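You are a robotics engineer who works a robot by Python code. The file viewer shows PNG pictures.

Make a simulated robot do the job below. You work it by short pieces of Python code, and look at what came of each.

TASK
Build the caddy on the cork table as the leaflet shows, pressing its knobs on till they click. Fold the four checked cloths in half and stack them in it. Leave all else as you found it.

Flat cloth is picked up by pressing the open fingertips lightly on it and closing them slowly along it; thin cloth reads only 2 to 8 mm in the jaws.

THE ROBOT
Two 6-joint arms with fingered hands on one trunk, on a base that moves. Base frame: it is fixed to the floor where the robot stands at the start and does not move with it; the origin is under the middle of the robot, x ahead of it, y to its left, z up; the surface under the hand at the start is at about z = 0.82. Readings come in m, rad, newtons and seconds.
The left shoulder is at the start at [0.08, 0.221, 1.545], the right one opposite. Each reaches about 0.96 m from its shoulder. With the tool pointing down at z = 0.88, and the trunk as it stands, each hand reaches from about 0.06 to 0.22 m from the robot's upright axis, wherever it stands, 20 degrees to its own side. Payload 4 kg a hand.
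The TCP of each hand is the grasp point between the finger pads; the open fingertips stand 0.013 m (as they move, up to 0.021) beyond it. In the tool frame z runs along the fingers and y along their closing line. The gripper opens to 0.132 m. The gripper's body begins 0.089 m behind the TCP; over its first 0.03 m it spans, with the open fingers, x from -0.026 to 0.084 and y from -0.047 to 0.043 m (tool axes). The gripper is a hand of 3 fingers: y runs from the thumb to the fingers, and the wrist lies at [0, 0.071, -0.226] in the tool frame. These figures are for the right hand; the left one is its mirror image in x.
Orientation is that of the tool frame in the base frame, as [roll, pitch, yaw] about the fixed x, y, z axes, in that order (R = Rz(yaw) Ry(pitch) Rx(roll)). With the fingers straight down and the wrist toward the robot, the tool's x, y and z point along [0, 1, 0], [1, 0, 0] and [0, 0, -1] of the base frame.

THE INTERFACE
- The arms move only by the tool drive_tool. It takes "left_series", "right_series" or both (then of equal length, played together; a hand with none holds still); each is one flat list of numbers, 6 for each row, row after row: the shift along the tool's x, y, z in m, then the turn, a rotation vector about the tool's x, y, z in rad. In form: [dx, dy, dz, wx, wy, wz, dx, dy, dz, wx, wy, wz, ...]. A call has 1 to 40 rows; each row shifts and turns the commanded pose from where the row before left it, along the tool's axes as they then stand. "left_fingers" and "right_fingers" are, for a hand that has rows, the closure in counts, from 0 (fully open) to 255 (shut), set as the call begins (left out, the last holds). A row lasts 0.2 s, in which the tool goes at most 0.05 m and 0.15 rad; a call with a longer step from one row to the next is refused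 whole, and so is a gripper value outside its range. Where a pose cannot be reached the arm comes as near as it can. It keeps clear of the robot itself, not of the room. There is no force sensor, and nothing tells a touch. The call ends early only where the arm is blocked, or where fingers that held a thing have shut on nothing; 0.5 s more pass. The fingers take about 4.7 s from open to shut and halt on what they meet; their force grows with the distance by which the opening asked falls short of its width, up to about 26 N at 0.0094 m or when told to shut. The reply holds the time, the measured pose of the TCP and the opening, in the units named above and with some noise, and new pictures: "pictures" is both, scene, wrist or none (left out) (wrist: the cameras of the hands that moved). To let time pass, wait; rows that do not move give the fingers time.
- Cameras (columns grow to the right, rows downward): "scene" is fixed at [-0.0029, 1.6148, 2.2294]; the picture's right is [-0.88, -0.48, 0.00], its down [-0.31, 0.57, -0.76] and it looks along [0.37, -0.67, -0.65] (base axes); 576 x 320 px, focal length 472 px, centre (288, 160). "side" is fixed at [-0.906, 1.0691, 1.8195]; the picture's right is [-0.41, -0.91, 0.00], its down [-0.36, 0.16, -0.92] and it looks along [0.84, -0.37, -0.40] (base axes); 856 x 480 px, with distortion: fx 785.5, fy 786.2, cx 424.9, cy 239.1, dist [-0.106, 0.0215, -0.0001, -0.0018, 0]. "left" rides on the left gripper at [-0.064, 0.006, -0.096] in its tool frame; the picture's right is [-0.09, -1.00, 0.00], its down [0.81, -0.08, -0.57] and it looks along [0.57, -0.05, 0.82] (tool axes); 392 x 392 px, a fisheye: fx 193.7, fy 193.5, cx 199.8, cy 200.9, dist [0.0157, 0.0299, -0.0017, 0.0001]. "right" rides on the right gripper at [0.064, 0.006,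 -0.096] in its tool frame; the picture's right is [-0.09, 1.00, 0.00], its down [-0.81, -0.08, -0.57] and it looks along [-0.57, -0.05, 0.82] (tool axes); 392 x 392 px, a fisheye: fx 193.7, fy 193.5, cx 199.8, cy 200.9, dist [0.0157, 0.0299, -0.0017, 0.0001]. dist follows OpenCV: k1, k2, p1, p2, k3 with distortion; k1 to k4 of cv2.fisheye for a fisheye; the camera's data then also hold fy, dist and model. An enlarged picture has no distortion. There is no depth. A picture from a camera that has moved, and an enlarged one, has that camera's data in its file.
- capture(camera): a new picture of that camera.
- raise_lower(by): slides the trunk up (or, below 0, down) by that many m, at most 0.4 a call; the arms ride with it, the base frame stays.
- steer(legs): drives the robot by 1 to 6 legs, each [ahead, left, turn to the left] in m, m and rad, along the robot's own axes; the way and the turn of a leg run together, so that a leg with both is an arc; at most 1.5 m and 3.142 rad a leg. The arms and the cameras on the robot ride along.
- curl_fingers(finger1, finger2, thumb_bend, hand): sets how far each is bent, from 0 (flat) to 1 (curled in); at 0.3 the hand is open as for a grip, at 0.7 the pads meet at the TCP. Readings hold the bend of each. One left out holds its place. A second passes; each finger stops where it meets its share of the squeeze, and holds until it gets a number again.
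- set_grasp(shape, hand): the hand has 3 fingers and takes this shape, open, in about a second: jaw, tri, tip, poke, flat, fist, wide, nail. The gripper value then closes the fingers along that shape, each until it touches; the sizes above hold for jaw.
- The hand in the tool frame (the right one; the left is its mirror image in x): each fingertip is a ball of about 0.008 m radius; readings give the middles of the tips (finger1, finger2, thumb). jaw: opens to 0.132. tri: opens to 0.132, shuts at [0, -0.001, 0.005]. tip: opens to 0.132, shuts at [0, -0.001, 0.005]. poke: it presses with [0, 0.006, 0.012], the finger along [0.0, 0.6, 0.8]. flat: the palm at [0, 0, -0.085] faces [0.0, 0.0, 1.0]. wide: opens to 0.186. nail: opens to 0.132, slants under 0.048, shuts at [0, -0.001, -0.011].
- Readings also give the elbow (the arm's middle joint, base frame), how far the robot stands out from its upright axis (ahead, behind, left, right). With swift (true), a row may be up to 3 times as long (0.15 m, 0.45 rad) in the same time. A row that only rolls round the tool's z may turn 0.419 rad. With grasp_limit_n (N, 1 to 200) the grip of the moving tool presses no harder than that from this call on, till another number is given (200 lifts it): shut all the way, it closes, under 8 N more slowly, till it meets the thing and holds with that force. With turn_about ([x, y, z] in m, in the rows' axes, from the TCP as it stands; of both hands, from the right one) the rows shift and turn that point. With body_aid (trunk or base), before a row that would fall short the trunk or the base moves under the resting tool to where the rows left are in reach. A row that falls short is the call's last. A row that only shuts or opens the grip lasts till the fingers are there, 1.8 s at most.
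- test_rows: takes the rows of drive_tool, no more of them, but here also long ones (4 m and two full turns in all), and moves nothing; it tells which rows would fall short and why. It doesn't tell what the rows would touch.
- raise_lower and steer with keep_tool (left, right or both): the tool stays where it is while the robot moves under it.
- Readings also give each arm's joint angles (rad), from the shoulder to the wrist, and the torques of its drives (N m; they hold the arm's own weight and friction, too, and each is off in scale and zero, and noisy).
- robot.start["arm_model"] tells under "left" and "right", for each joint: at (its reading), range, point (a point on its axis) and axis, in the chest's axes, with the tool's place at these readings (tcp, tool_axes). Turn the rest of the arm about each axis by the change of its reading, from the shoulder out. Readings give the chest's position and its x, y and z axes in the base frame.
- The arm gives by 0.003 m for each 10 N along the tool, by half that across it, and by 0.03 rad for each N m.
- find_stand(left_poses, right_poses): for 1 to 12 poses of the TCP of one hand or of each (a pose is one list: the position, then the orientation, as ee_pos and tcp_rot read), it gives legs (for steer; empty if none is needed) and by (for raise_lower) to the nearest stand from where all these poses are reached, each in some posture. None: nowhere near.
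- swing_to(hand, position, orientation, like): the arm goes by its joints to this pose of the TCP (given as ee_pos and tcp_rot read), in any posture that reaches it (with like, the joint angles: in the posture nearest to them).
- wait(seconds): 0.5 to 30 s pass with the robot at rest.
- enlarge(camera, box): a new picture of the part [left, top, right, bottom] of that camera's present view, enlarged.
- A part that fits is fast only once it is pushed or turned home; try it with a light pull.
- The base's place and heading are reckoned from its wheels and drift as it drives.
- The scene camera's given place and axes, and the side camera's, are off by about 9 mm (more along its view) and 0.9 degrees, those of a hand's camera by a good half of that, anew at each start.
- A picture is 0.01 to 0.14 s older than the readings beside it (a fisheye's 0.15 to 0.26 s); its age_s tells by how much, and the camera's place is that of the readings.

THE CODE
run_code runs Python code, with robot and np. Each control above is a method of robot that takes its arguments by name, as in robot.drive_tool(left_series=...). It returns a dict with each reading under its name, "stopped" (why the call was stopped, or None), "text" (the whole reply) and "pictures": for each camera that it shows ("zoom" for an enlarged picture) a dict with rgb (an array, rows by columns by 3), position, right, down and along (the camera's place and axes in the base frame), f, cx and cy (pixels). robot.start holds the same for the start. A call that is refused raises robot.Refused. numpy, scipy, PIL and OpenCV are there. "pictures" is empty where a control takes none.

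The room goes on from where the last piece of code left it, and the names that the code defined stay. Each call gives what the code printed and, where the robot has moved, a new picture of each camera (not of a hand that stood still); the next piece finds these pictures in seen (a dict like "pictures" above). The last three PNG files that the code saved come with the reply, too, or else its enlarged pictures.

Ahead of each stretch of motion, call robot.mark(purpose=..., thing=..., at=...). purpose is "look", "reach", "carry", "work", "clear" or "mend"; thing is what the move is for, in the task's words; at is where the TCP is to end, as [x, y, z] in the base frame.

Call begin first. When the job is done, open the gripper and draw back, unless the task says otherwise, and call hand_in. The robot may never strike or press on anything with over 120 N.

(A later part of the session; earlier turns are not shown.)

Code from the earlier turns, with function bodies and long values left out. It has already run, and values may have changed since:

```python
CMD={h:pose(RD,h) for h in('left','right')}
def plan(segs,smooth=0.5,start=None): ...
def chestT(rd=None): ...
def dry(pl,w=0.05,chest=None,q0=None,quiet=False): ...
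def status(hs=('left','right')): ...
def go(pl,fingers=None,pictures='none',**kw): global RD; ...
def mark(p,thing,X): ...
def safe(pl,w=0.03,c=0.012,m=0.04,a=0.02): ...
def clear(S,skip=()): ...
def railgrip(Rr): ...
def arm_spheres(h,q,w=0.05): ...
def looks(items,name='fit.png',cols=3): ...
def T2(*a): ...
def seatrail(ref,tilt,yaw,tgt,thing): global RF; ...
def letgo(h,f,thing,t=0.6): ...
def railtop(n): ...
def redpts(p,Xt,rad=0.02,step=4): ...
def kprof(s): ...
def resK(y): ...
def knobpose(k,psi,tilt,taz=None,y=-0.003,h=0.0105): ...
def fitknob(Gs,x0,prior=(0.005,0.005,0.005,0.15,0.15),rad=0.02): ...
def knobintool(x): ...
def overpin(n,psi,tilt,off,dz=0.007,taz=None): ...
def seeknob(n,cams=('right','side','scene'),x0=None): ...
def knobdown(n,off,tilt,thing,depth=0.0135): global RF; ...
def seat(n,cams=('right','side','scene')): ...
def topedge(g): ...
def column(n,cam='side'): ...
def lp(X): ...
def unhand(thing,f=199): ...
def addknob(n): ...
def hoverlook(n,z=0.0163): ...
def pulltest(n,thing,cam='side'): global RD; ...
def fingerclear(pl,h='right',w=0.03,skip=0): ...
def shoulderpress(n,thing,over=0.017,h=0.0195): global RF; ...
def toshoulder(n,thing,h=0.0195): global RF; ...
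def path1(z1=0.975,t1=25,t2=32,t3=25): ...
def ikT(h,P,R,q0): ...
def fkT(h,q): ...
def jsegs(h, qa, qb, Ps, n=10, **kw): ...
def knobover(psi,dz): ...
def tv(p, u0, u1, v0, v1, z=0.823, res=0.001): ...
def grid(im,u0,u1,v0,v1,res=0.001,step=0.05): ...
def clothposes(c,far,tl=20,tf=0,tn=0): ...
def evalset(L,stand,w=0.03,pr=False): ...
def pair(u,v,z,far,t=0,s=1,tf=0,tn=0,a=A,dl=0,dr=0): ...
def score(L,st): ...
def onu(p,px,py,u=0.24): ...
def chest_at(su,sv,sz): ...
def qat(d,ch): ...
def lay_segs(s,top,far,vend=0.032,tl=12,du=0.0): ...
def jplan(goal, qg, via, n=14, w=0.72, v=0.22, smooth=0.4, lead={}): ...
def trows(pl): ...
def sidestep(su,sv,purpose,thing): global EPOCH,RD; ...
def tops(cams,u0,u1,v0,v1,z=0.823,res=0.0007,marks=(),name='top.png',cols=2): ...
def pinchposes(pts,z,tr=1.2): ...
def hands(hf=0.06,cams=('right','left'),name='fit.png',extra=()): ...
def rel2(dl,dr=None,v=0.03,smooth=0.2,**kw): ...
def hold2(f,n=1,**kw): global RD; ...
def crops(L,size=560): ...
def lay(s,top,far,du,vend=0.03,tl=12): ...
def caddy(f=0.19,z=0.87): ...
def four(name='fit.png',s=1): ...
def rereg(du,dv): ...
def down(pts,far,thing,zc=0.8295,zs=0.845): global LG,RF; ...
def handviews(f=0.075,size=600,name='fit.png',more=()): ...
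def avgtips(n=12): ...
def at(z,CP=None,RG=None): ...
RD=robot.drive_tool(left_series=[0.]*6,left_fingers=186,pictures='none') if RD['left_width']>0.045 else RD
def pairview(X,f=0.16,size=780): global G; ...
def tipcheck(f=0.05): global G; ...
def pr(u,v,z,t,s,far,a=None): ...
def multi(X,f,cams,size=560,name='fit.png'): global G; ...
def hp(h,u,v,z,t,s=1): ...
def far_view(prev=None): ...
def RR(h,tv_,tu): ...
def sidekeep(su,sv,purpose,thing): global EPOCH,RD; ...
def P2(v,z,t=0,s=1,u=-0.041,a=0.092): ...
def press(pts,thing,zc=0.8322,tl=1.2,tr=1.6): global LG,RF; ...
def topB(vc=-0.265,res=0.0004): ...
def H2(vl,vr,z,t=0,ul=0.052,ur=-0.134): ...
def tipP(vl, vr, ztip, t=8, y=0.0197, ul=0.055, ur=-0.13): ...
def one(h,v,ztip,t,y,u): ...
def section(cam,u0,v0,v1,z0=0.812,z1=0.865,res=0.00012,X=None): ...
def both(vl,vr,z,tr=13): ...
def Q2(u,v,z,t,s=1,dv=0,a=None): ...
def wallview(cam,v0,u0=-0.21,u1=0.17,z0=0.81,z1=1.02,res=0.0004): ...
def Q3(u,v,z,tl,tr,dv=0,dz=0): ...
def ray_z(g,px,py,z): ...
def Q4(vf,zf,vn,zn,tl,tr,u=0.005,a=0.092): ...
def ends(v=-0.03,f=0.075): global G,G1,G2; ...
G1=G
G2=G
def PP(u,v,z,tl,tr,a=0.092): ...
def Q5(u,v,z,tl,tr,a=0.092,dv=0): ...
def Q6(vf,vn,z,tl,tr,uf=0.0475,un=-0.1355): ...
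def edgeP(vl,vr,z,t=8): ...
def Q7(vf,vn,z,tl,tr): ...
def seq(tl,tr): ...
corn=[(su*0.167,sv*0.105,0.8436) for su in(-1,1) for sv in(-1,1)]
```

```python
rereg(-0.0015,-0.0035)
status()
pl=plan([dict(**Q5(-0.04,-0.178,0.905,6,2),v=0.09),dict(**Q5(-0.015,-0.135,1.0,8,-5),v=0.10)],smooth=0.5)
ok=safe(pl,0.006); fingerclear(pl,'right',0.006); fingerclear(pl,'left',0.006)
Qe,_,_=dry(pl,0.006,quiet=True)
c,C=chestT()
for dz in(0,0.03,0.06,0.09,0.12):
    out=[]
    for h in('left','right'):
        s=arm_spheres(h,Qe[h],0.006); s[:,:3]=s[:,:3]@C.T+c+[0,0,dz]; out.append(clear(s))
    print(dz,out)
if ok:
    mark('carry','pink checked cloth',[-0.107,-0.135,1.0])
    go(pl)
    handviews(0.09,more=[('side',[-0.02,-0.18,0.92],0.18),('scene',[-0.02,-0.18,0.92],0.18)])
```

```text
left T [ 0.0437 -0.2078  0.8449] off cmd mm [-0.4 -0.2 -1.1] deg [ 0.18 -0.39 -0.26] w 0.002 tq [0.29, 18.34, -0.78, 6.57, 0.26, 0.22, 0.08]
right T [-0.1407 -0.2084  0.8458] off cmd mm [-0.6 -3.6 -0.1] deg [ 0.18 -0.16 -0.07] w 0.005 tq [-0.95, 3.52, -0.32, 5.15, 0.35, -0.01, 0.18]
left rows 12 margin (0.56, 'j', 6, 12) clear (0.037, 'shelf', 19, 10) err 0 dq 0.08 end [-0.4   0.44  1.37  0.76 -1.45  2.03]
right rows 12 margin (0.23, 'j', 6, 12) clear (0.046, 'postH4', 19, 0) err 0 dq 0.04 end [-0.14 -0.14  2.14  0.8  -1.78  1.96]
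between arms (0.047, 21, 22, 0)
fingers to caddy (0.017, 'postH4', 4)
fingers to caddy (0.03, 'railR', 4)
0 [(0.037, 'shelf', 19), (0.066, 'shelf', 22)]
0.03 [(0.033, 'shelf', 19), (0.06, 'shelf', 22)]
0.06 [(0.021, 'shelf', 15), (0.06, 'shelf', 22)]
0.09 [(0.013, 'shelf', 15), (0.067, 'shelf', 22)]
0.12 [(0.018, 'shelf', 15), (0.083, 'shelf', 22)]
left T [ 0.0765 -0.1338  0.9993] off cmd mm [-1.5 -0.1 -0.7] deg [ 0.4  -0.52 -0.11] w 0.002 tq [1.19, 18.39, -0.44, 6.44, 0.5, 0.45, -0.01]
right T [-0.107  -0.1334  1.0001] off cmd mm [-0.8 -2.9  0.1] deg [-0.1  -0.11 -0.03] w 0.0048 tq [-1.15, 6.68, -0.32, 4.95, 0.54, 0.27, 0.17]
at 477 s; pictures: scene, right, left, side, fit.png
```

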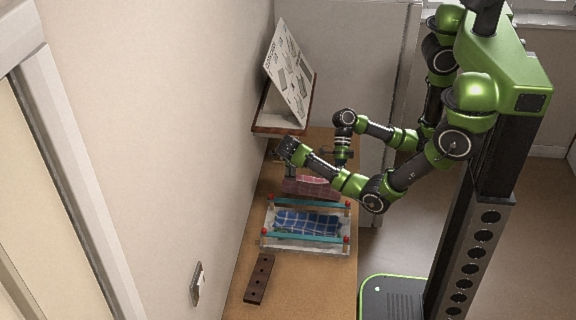

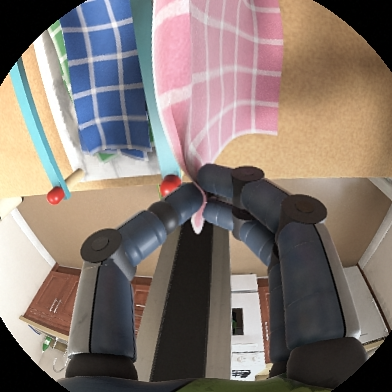

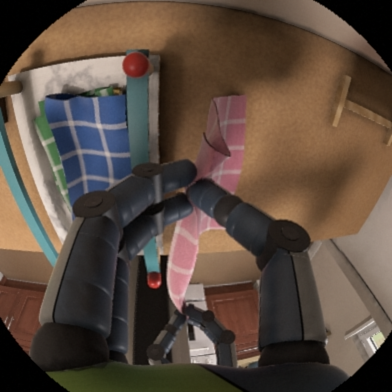

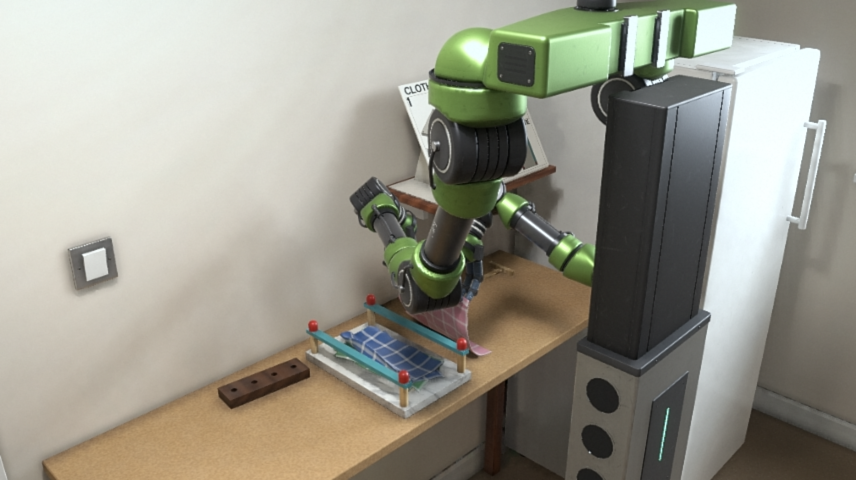

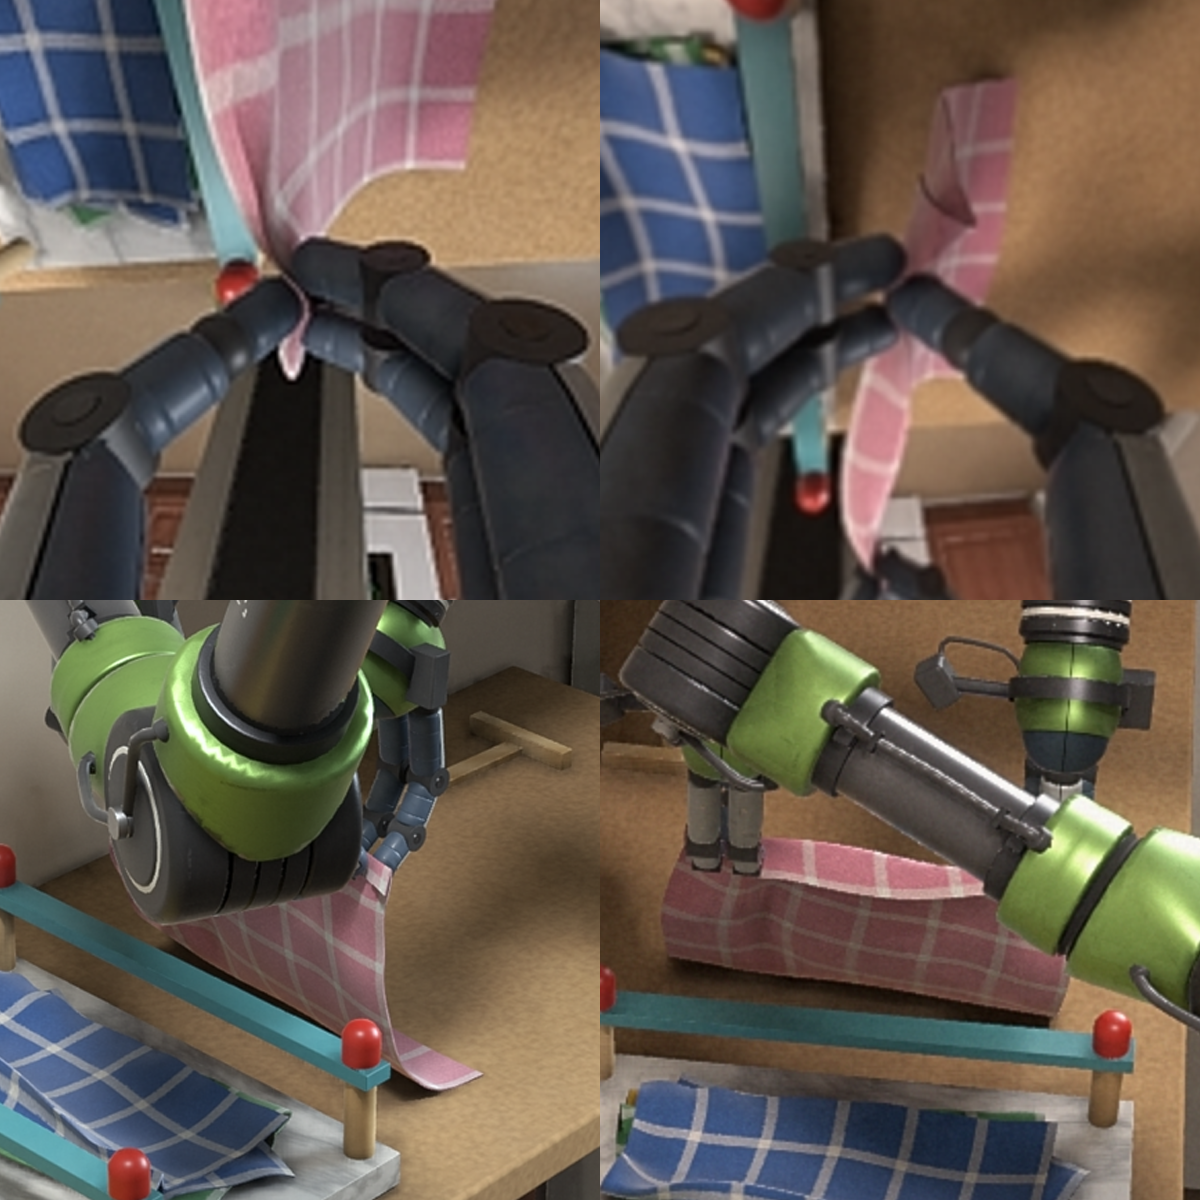

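```python
pl=plan([dict(**Q5(0.0,-0.108,1.045,8,-10),v=0.09)],smooth=0.4)
ok=safe(pl,0.006)
Qe,_,_=dry(pl,0.006,quiet=True)
c,C=chestT(); mn=9
for dz in(0,0.025,0.05,0.075,0.10):
    out=[]
    for h in('left','right'):
        s=arm_spheres(h,Qe[h],0.006); s[:,:3]=s[:,:3]@C.T+c+[0,0,dz]; out.append(clear(s)); mn=min(mn,out[-1][0])
    print(dz,out)
if ok and mn>0.02:
    mark('carry','pink checked cloth',[-0.092,-0.108,1.14])
    go(pl)
    old={h:CMD[h] for h in CMD}; z0=chestT()[0][2]
    RD=robot.raise_lower(by=0.095); print(RD['stopped'])
    dz=chestT()[0][2]-z0
    for h in old: CMD[h]=(old[h][0]+[0,0,dz],old[h][1])
    status(); print(chestT()[0])
    handviews(0.09,more=[('side',[0,-0.11,1.0],0.2),('scene',[0,-0.11,1.0],0.2)])
```

```text
left rows 6 margin (0.44, 'j', 6, 6) clear (0.037, 'shelf', 19, 0) err 0 dq 0.03 end [-0.35  0.48  1.45  0.77 -1.56  2.07]
right rows 6 margin (0.2, 'j', 6, 6) clear (0.062, 'shelf', 22, 3) err 0 dq 0.03 end [-0.15 -0.07  2.17  0.89 -1.8   2.08]
between arms (0.054, 21, 22, 0)
0 [(0.051, 'shelf', 15), (0.065, 'shelf', 22)]
0.025 [(0.041, 'shelf', 15), (0.066, 'shelf', 22)]
0.05 [(0.04, 'shelf', 15), (0.073, 'shelf', 22)]
0.075 [(0.043, 'shelf', 15), (0.079, 'leaf', 35)]
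0.1 [(0.054, 'shelf', 15), (0.079, 'leaf', 35)]
left T [ 0.0915 -0.1068  1.0443] off cmd mm [-1.5 -0.1 -0.7] deg [ 0.4  -0.52 -0.11] w 0.002 tq [0.5, 18.2, -0.96, 6.31, 0.44, 0.5, 0.04]
right T [-0.0924 -0.1067  1.0454] off cmd mm [-1.2 -3.2  0.4] deg [ 0.   -0.   -0.15] w 0.0048 tq [-0.91, 7.83, -0.25, 4.79, 0.65, 0.19, 0.27]
None
left T [ 0.092  -0.1069  1.1392] off cmd mm [-1.  -0.2 -0.5] deg [ 0.4  -0.4  -0.11] w 0.002 tq [1.05, 18.56, -0.65, 6.95, 0.55, 0.43, 0.01]
right T [-0.0913 -0.107   1.1397] off cmd mm [-0.1 -3.5  0. ] deg [ 0.   -0.   -0.15] w 0.0048 tq [-1.04, 7.93, -0.28, 5.28, 0.58, 0.25, 0.24]
[-0.4882 -0.0384  1.5849]
at 482 s; pictures: scene, right, left, side, fit.png
```

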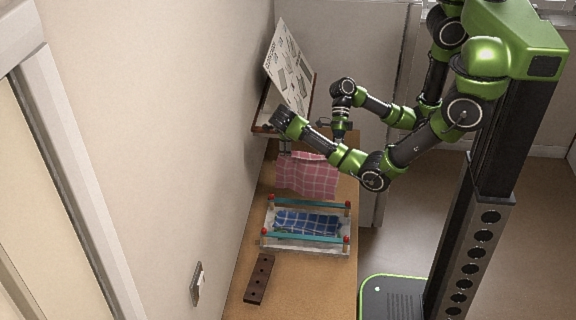

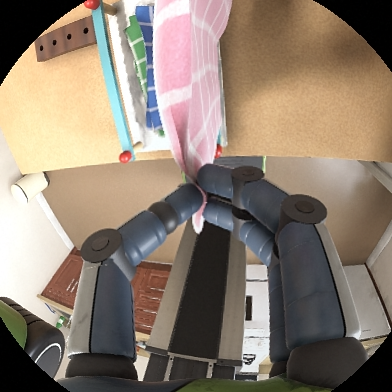

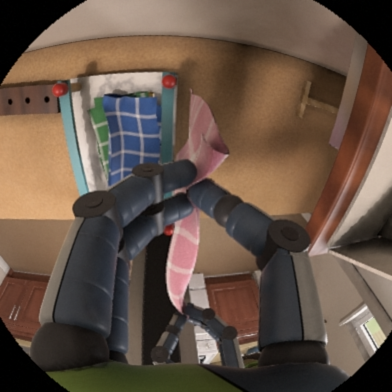

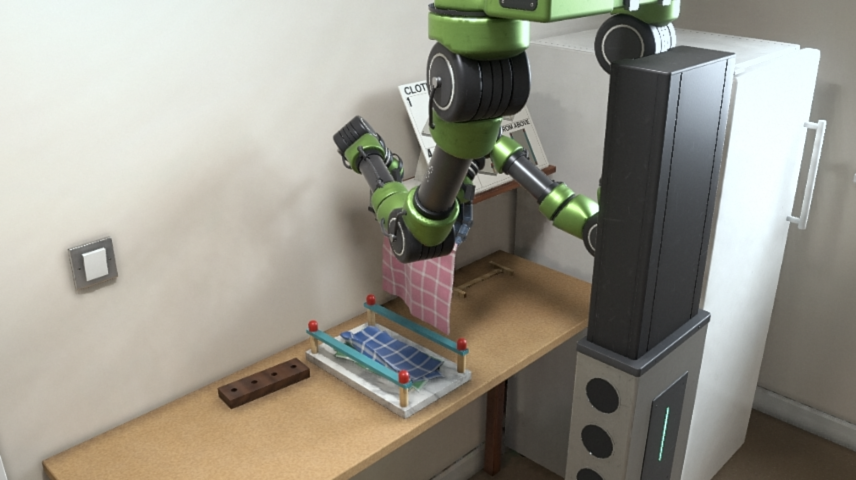

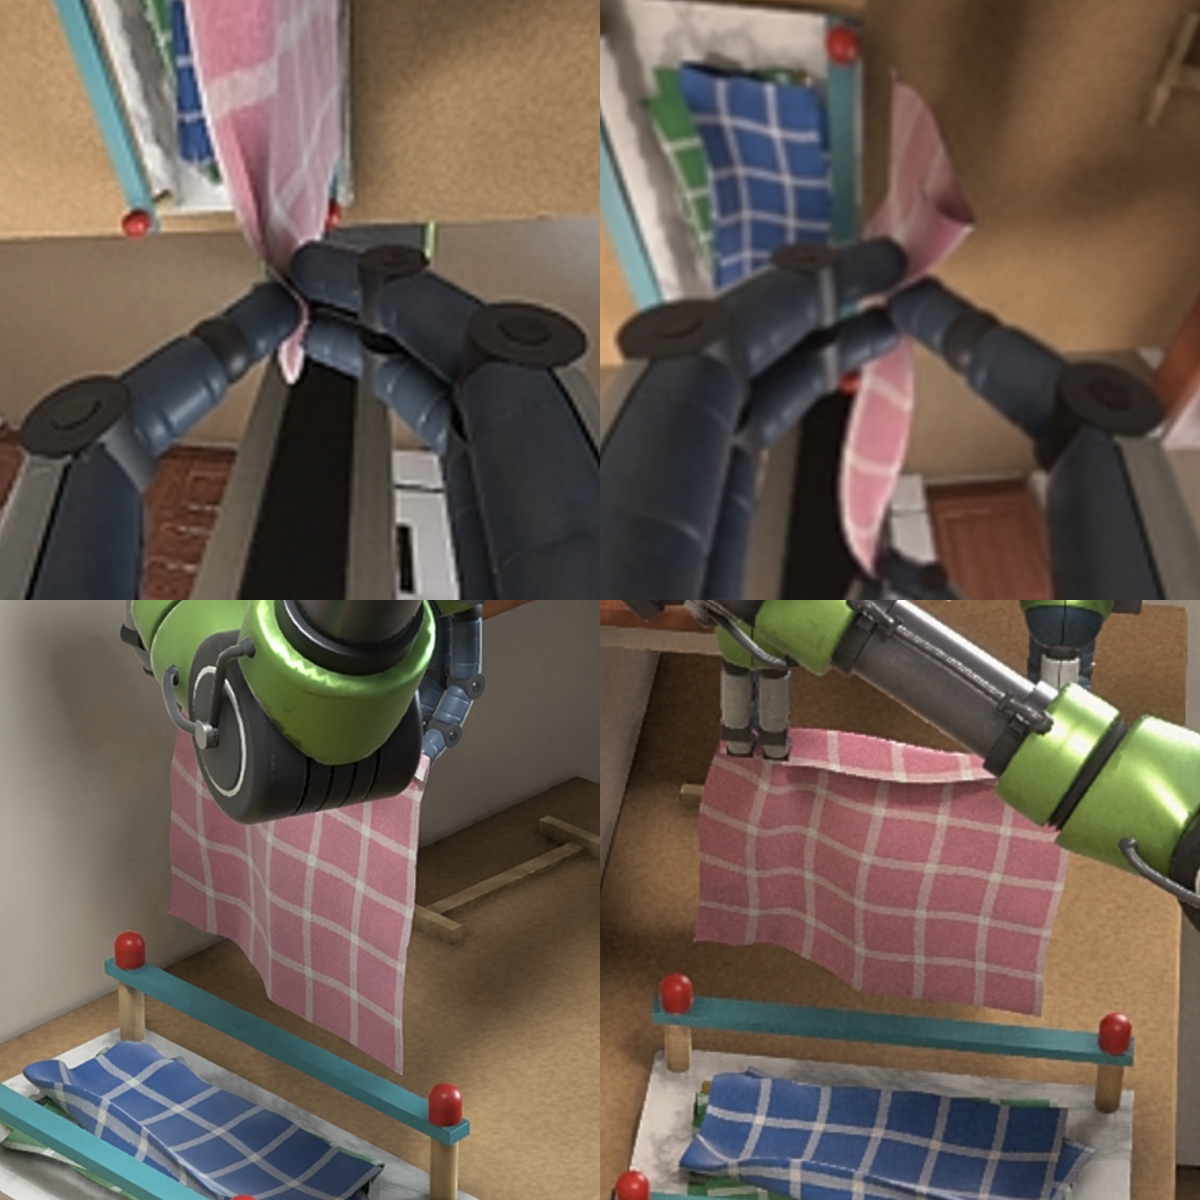

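```python
G=multi([0,-0.11,1.0],0.19,['side','scene','left'],size=640)
```

```text
at 482 s; pictures: fit.png
```

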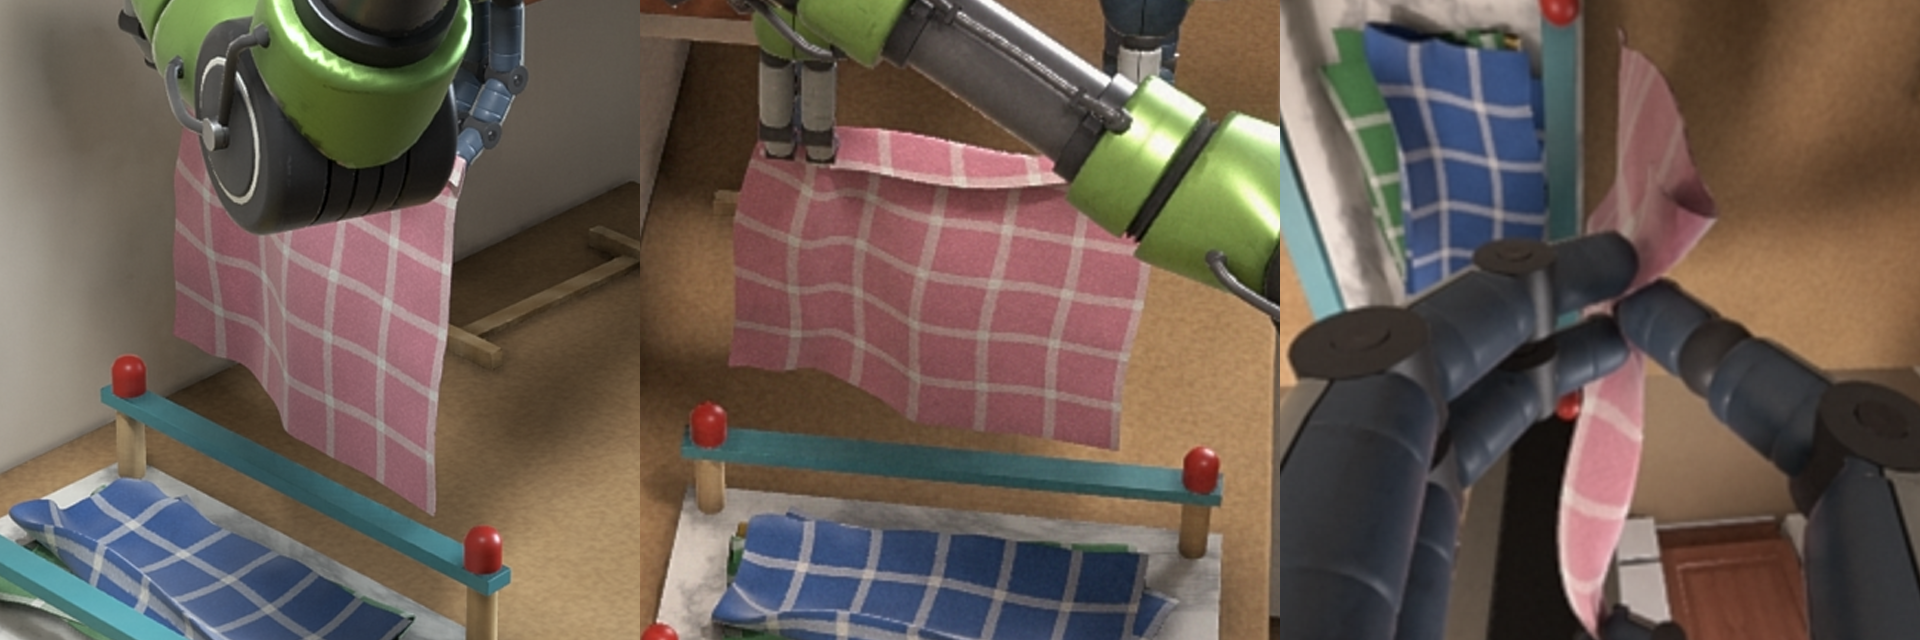

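```python
print('far tail',T2(('side',174,333),('scene',729,366),('left',1620,30)))
print('far tail',T2(('side',174,333),('scene',729,366)))
print('near tail',T2(('side',434,515),('scene',1119,449)))
print('line1',T2(('side',223,358),('scene',791,369)))
print('line2',T2(('side',262,384),('scene',853,388)))
print('line3',T2(('side',287,430),('scene',912,420)))
print('line4',T2(('side',330,457),('scene',980,431)))
print('line5',T2(('side',379,485),('scene',1049,440)))
```

```text
far tail (array([ 0.1424, -0.1218,  0.9354]), [0.0009, 0.0008, 0.0008])
far tail (array([ 0.1417, -0.1213,  0.9359]), [0.0007, 0.0007])
near tail (array([-0.0999, -0.1032,  0.9108]), [0.0003, 0.0003])
line1 (array([ 0.1045, -0.1292,  0.9293]), [0.0, 0.0])
line2 (array([ 0.0648, -0.1229,  0.9263]), [0.0018, 0.0018])
line3 (array([ 0.027 , -0.1083,  0.9157]), [0.0003, 0.0003])
line4 (array([-0.015 , -0.1032,  0.9159]), [0.0001, 0.0001])
line5 (array([-0.0572, -0.1017,  0.9144]), [0.0004, 0.0004])
at 482 s; pictures: none, as the robot has not moved
```

```python
pl=plan([dict(**Q4(-0.075,1.128,-0.075,1.146,8,-10,u=0.0),v=0.08),dict(**Q4(0.02,1.122,0.015,1.140,8,-10,u=0.0),v=0.09),dict(**Q4(0.054,1.092,0.046,1.110,8,-10,u=0.0),v=0.06)],smooth=0.7)
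if safe(pl,0.006):
    mark('carry','pink checked cloth',[-0.092,0.046,1.11])
    go(pl)
    G=multi([0,0.04,0.95],0.19,['side','scene','left'],size=640)
```

```text
left rows 15 margin (0.28, 'j', 6, 11) clear (0.051, 'shelf', 15, 0) err 0 dq 0.03 end [-0.05  0.36  1.49  0.85 -1.72  1.81]
right rows 15 margin (0.2, 'j', 6, 0) clear (0.079, 'leaf', 35, 0) err 0 dq 0.05 end [-0.56  0.04  1.96  0.71 -1.47  2.26]
between arms (0.037, 50, 19, 14)
left T [0.0924 0.0562 1.0922] off cmd mm [-0.6  0.9  0.2] deg [ 0.17 -0.4  -0.11] w 0.002 tq [1.19, 15.92, -0.97, 6.93, 0.54, 0.66, -0.21]
right T [-0.091   0.0477  1.1107] off cmd mm [ 0.2 -2.8  0.7] deg [-0.11  0.   -0.15] w 0.0048 tq [-2.13, 10.41, -0.42, 5.36, 0.75, 0.41, 0.24]
at 486 s; pictures: scene, right, left, side, fit.png
```

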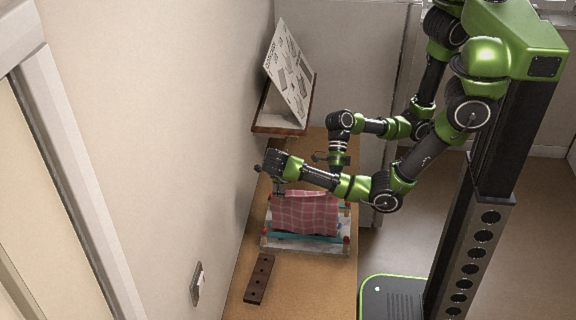

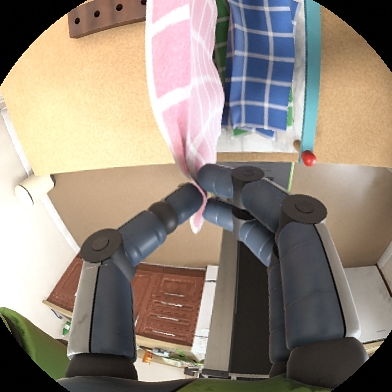

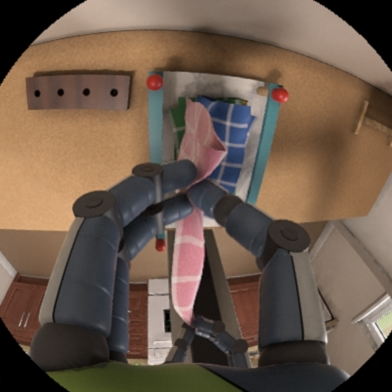

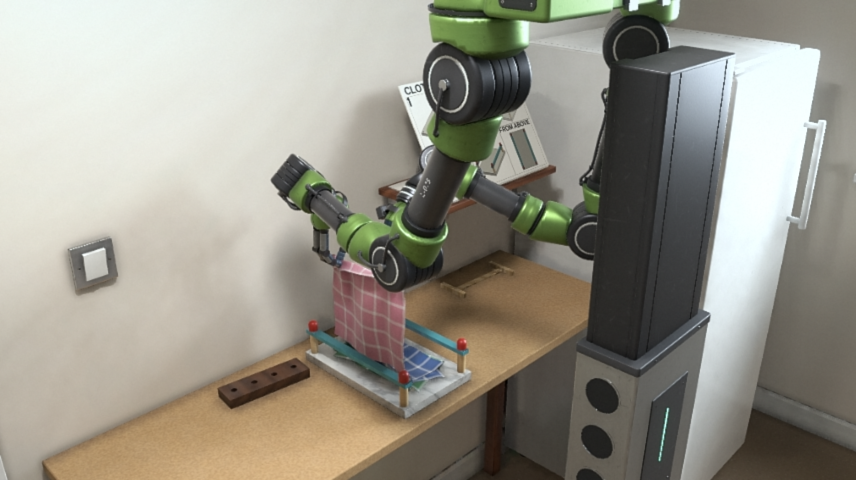

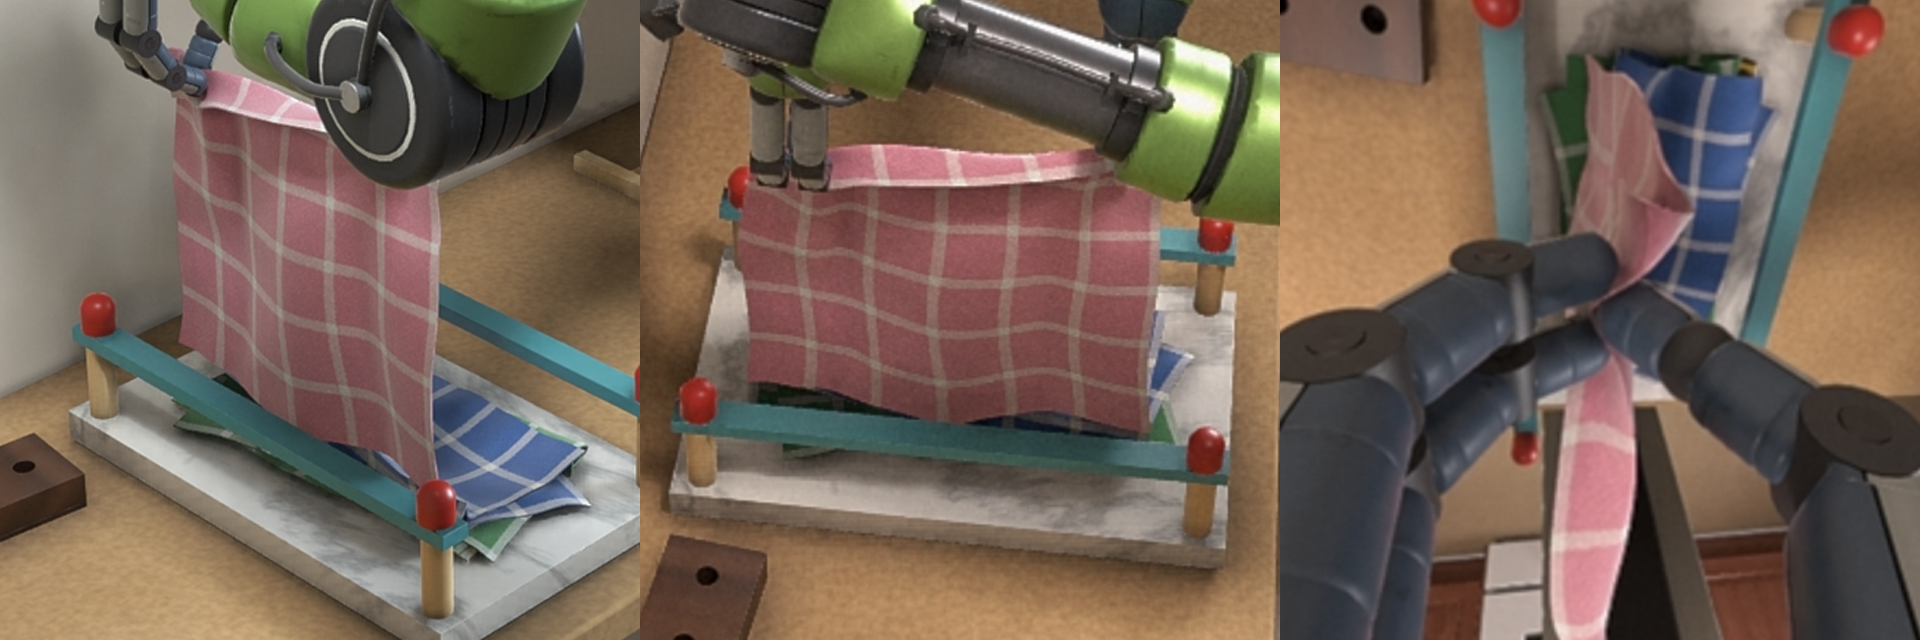

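```python
print('far tail',T2(('side',180,346),('scene',749,381),('left',1587,55)))
print('line1',T2(('side',222,372),('scene',812,387)))
print('line2',T2(('side',255,402),('scene',877,403)))
print('line3',T2(('side',291,428),('scene',941,421)))
print('line4',T2(('side',351,446),('scene',1011,416)))
print('line5',T2(('side',391,456),('scene',1079,418)))
print('near',T2(('side',437,490),('scene',1147,432)))
A=multi([-0.11,0.04,0.89],0.07,['side','scene','right'],size=640)
```

```text
far tail (array([0.1287, 0.0452, 0.8822]), [0.0009, 0.0014, 0.0019])
line1 (array([0.0895, 0.0423, 0.8789]), [0.0012, 0.0012])
line2 (array([0.0485, 0.0506, 0.8788]), [0.0016, 0.0016])
line3 (array([0.0082, 0.0586, 0.8798]), [0.0001, 0.0001])
line4 (array([-0.0335,  0.0489,  0.8804]), [0.0009, 0.0009])
line5 (array([-0.0747,  0.0559,  0.8941]), [0.0019, 0.0019])
near (array([-0.1158,  0.0588,  0.8908]), [0.002, 0.002])
at 486 s; pictures: fit.png
```

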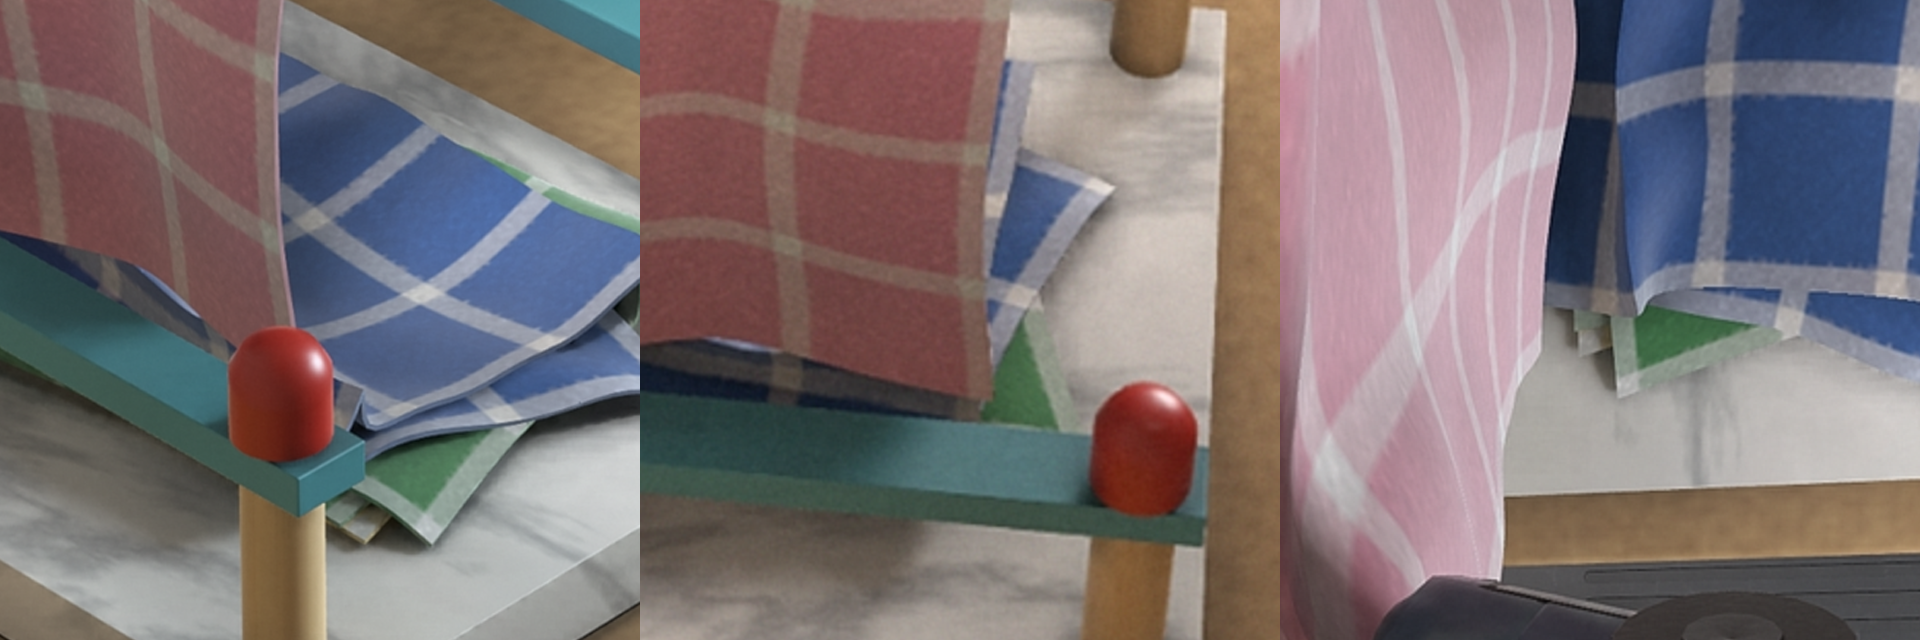

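```python
U=-0.003
pl=plan([dict(**Q4(0.053,1.067,0.045,1.086,8,-10,u=U),v=0.05),dict(**Q4(0.032,1.054,0.025,1.070,8,-10,u=U),v=0.05),dict(**Q4(0.002,1.030,-0.003,1.046,8,-9,u=U),v=0.05),dict(**Q4(-0.018,1.005,-0.021,1.022,7,-8,u=U),v=0.05)],smooth=0.4)
if safe(pl,0.006):
    mark('work','pink checked cloth',[-0.095,-0.021,1.022])
    go(pl)
    G=multi([0,0.02,0.92],0.18,['side','scene','left'],size=640)
```

```text
left rows 15 margin (0.29, 'j', 6, 0) clear (0.058, 'wall', 22, 0) err 0 dq 0.03 end [-0.2   0.37  1.23  0.81 -1.44  1.73]
right rows 15 margin (0.54, 'j', 6, 0) clear (0.108, 'shelf', 44, 15) err 0 dq 0.02 end [-0.42 -0.08  1.84  0.76 -1.4   2.  ]
between arms (0.037, 50, 19, 0)
left T [ 0.09   -0.0156  1.0054] off cmd mm [0.  1.1 0.4] deg [-0.2  -0.17 -0.11] w 0.002 tq [0.02, 17.13, -0.69, 6.34, 0.56, 0.56, -0.03]
right T [-0.0938 -0.0189  1.0228] off cmd mm [ 0.4 -2.4  0.8] deg [-0.    0.   -0.26] w 0.0048 tq [-2.06, 7.12, -0.32, 5.48, 0.6, 0.06, 0.31]
at 489 s; pictures: scene, right, left, side, fit.png
```

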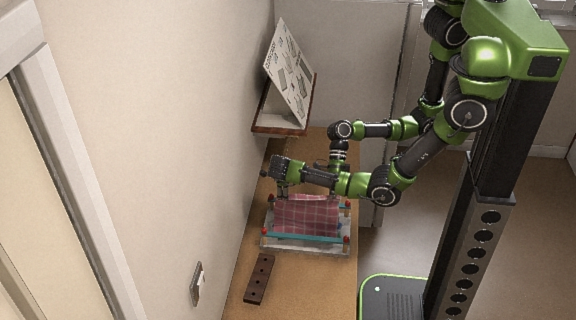

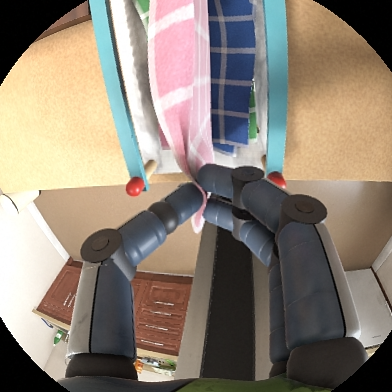

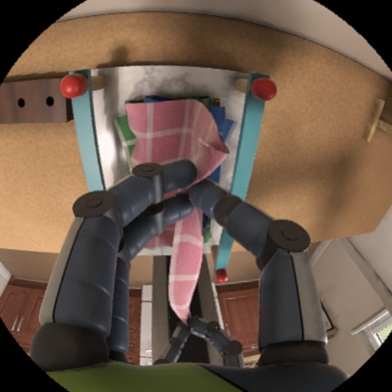

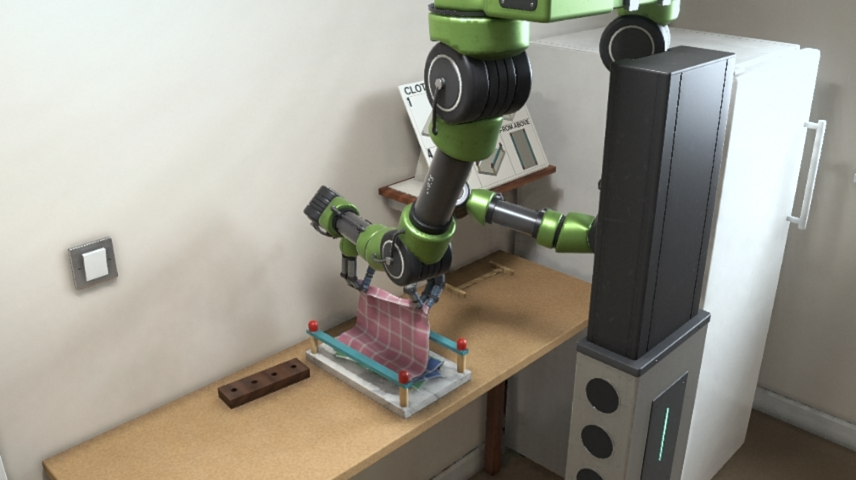

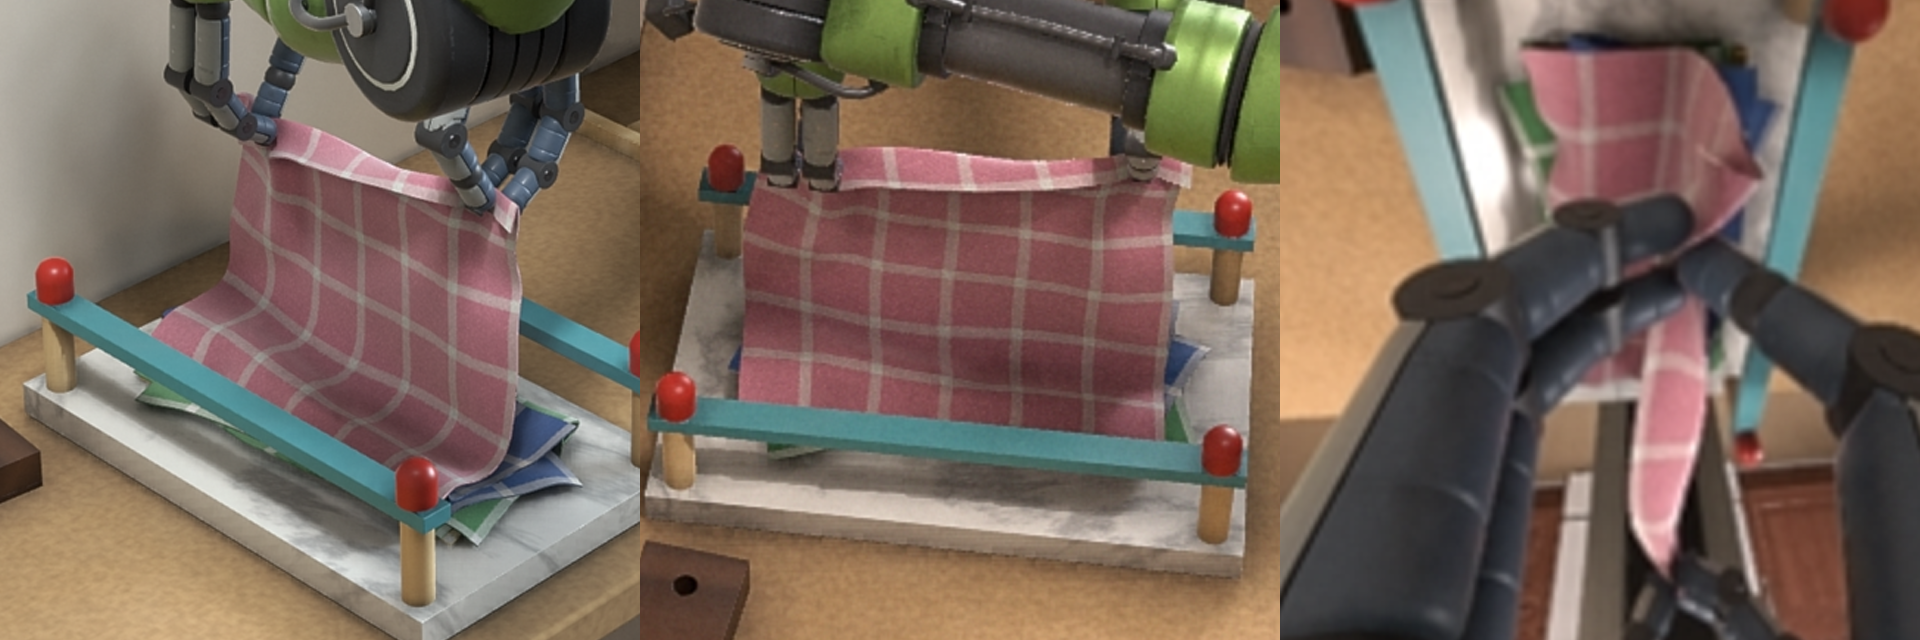

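```python
ends(0.02,0.075)
```

```text
at 489 s; pictures: fit.png
```

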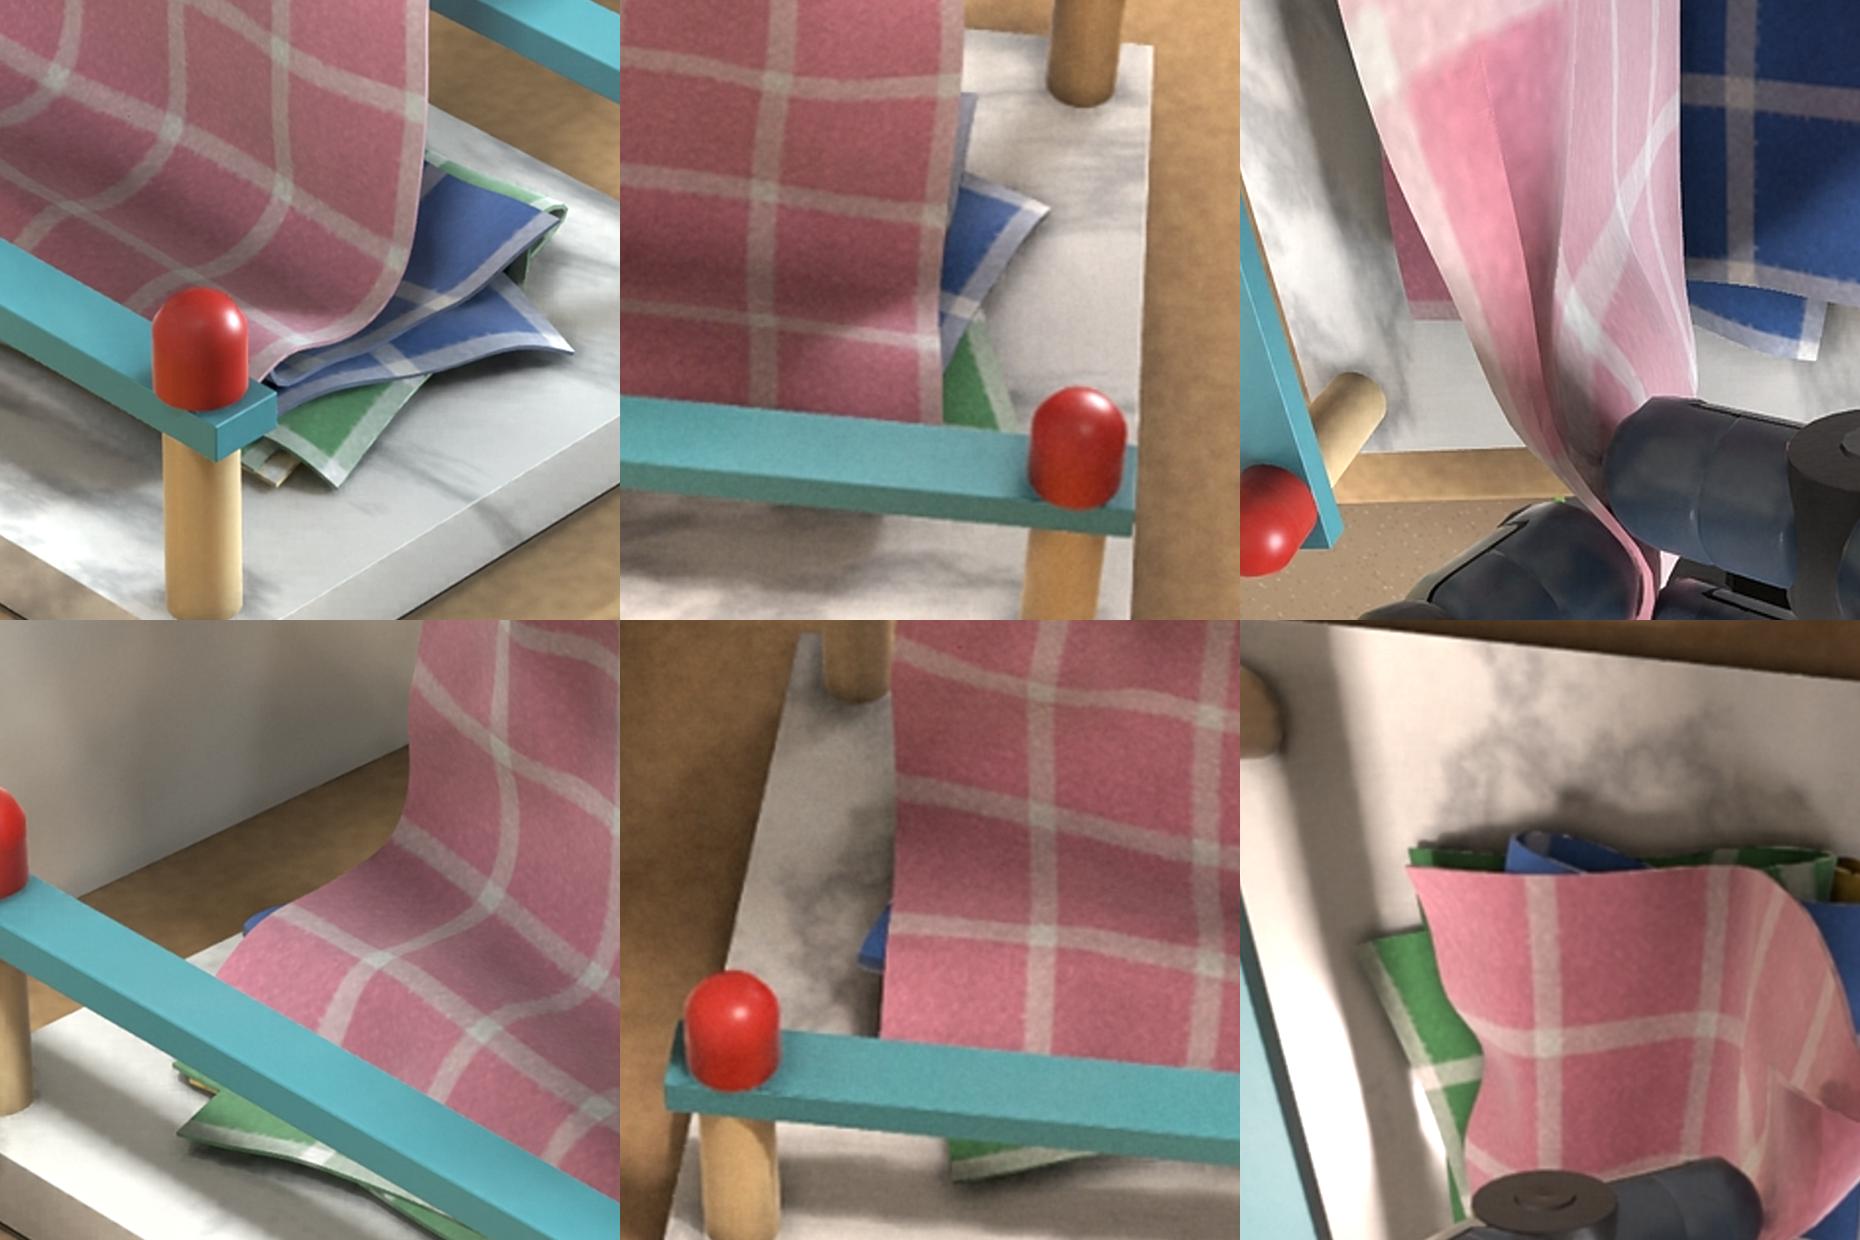

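```python
G=G1
print('near corner',[ray_z(G1['right'],1412-1240,320,z) for z in(0.855,0.865,0.872)])
print('near stripe1 x line5',T2(('side',197,278),('scene',763,320)))
print('near stripe1 x line4',T2(('side',72,207),('scene',620+(620-620),315)))
print('near stripe2 x line5',T2(('side',283,190),('scene',766,190)))
print('near stripe2 edge',T2(('side',404,270),('scene',944,216)))
print('near stripe3 edge',T2(('side',424,112),('scene',958,85)))
G=G2
print('far corner',[ray_z(G2['left'],1407-1240,867-620,z) for z in(0.855,0.865,0.872)])
print('far s1 edge',T2(('side',280,907-620),('scene',888,922-620),('left',1537,876-620)))
print('far s1 l1',T2(('side',376,957-620),('scene',1042,936-620),('left',1547,1044-620)))
print('far s2 l1',T2(('side',490,898-620),('scene',1042,817-620),('left',1708,1024-620)))
print('far s2 edge',T2(('side',397,825-620),('scene',896,788-620),('left',1718,868-620)))
print('far s3 edge',T2(('side',414,672-620),('scene',893,652-620)))
```

```text
near corner [array([-0.1225,  0.063 ,  0.855 ]), array([-0.119 ,  0.0591,  0.865 ]), array([-0.1165,  0.0563,  0.872 ])]
near stripe1 x line5 (array([-0.0749,  0.0193,  0.8654]), [0.0003, 0.0003])
near stripe1 x line4 (array([-0.0407,  0.0295,  0.8748]), [0.0009, 0.0009])
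near stripe2 x line5 (array([-0.0729, -0.0131,  0.8756]), [0.0002, 0.0002])
near stripe2 edge (array([-0.1167, -0.0116,  0.8731]), [0.0007, 0.0007])
near stripe3 edge (array([-0.1173, -0.0173,  0.9151]), [0.0001, 0.0001])
far corner [array([0.1241, 0.0556, 0.855 ]), array([0.1252, 0.0532, 0.865 ]), array([0.126 , 0.0516, 0.872 ])]
far s1 edge (array([0.1257, 0.0211, 0.8775]), [0.0007, 0.0005, 0.0012])
far s1 l1 (array([0.0882, 0.0221, 0.8791]), [0.0003, 0.0008, 0.0009])
far s2 l1 (array([ 0.0939, -0.0192,  0.8757]), [0.0004, 0.0008, 0.001])
far s2 edge (array([ 0.1301, -0.0203,  0.8809]), [0.0011, 0.0008, 0.0013])
far s3 edge (array([ 0.1303, -0.0286,  0.9204]), [0.0006, 0.0006])
at 489 s; pictures: none, as the robot has not moved
```

```python
pl=plan([dict(**Q4(-0.042,0.982,-0.044,0.998,6,-7,u=U),v=0.05),dict(**Q4(-0.059,0.965,-0.060,0.980,4,-6,u=U),v=0.05),dict(**Q4(-0.059,0.963,-0.060,0.978,4,-6,u=U),t=0.15),
 dict(**Q4(-0.03,0.955,-0.025,0.971,1,-8,u=U),v=0.055),dict(**Q4(0.0,0.938,0.010,0.949,-3,-10,u=U),v=0.055),dict(**Q4(0.016,0.921,0.030,0.925,-6,-12,u=U),v=0.045)],smooth=0.4)
ok=safe(pl,0.006); f1=fingerclear(pl,'right',0.006); f2=fingerclear(pl,'left',0.006)
if ok and min(f1,f2)>0.008:
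    mark('work','pink checked cloth',[-0.095,0.03,0.925])
    go(pl)
    ends(0.0,0.085)
```

```text
left rows 19 margin (0.56, 'j', 6, 0) clear (0.061, 'wall', 22, 0) err 0 dq 0.04 end [-0.23  0.43  0.94  0.61 -1.27  1.64]
right rows 19 margin (0.61, 'j', 6, 0) clear (0.082, 'shelf', 35, 7) err 0 dq 0.03 end [-0.51 -0.02  1.47  0.88 -1.1   1.8 ]
between arms (0.046, 21, 22, 14)
fingers to caddy (0.03, 'railL', 19)
fingers to caddy (0.039, 'railL', 19)
left T [0.0906 0.0186 0.9211] off cmd mm [0.6 1.3 0.1] deg [-0.12 -0.52 -0.28] w 0.002 tq [1.13, 17.48, -0.84, 6.57, 0.31, 0.59, -0.1]
right T [-0.094   0.0319  0.9256] off cmd mm [ 0.2 -2.6  0.6] deg [-0.22 -0.17 -0.09] w 0.0048 tq [-2.45, 8.77, -0.34, 5.03, 0.8, -0.02, 0.26]
at 494 s; pictures: scene, right, left, side, fit.png
```

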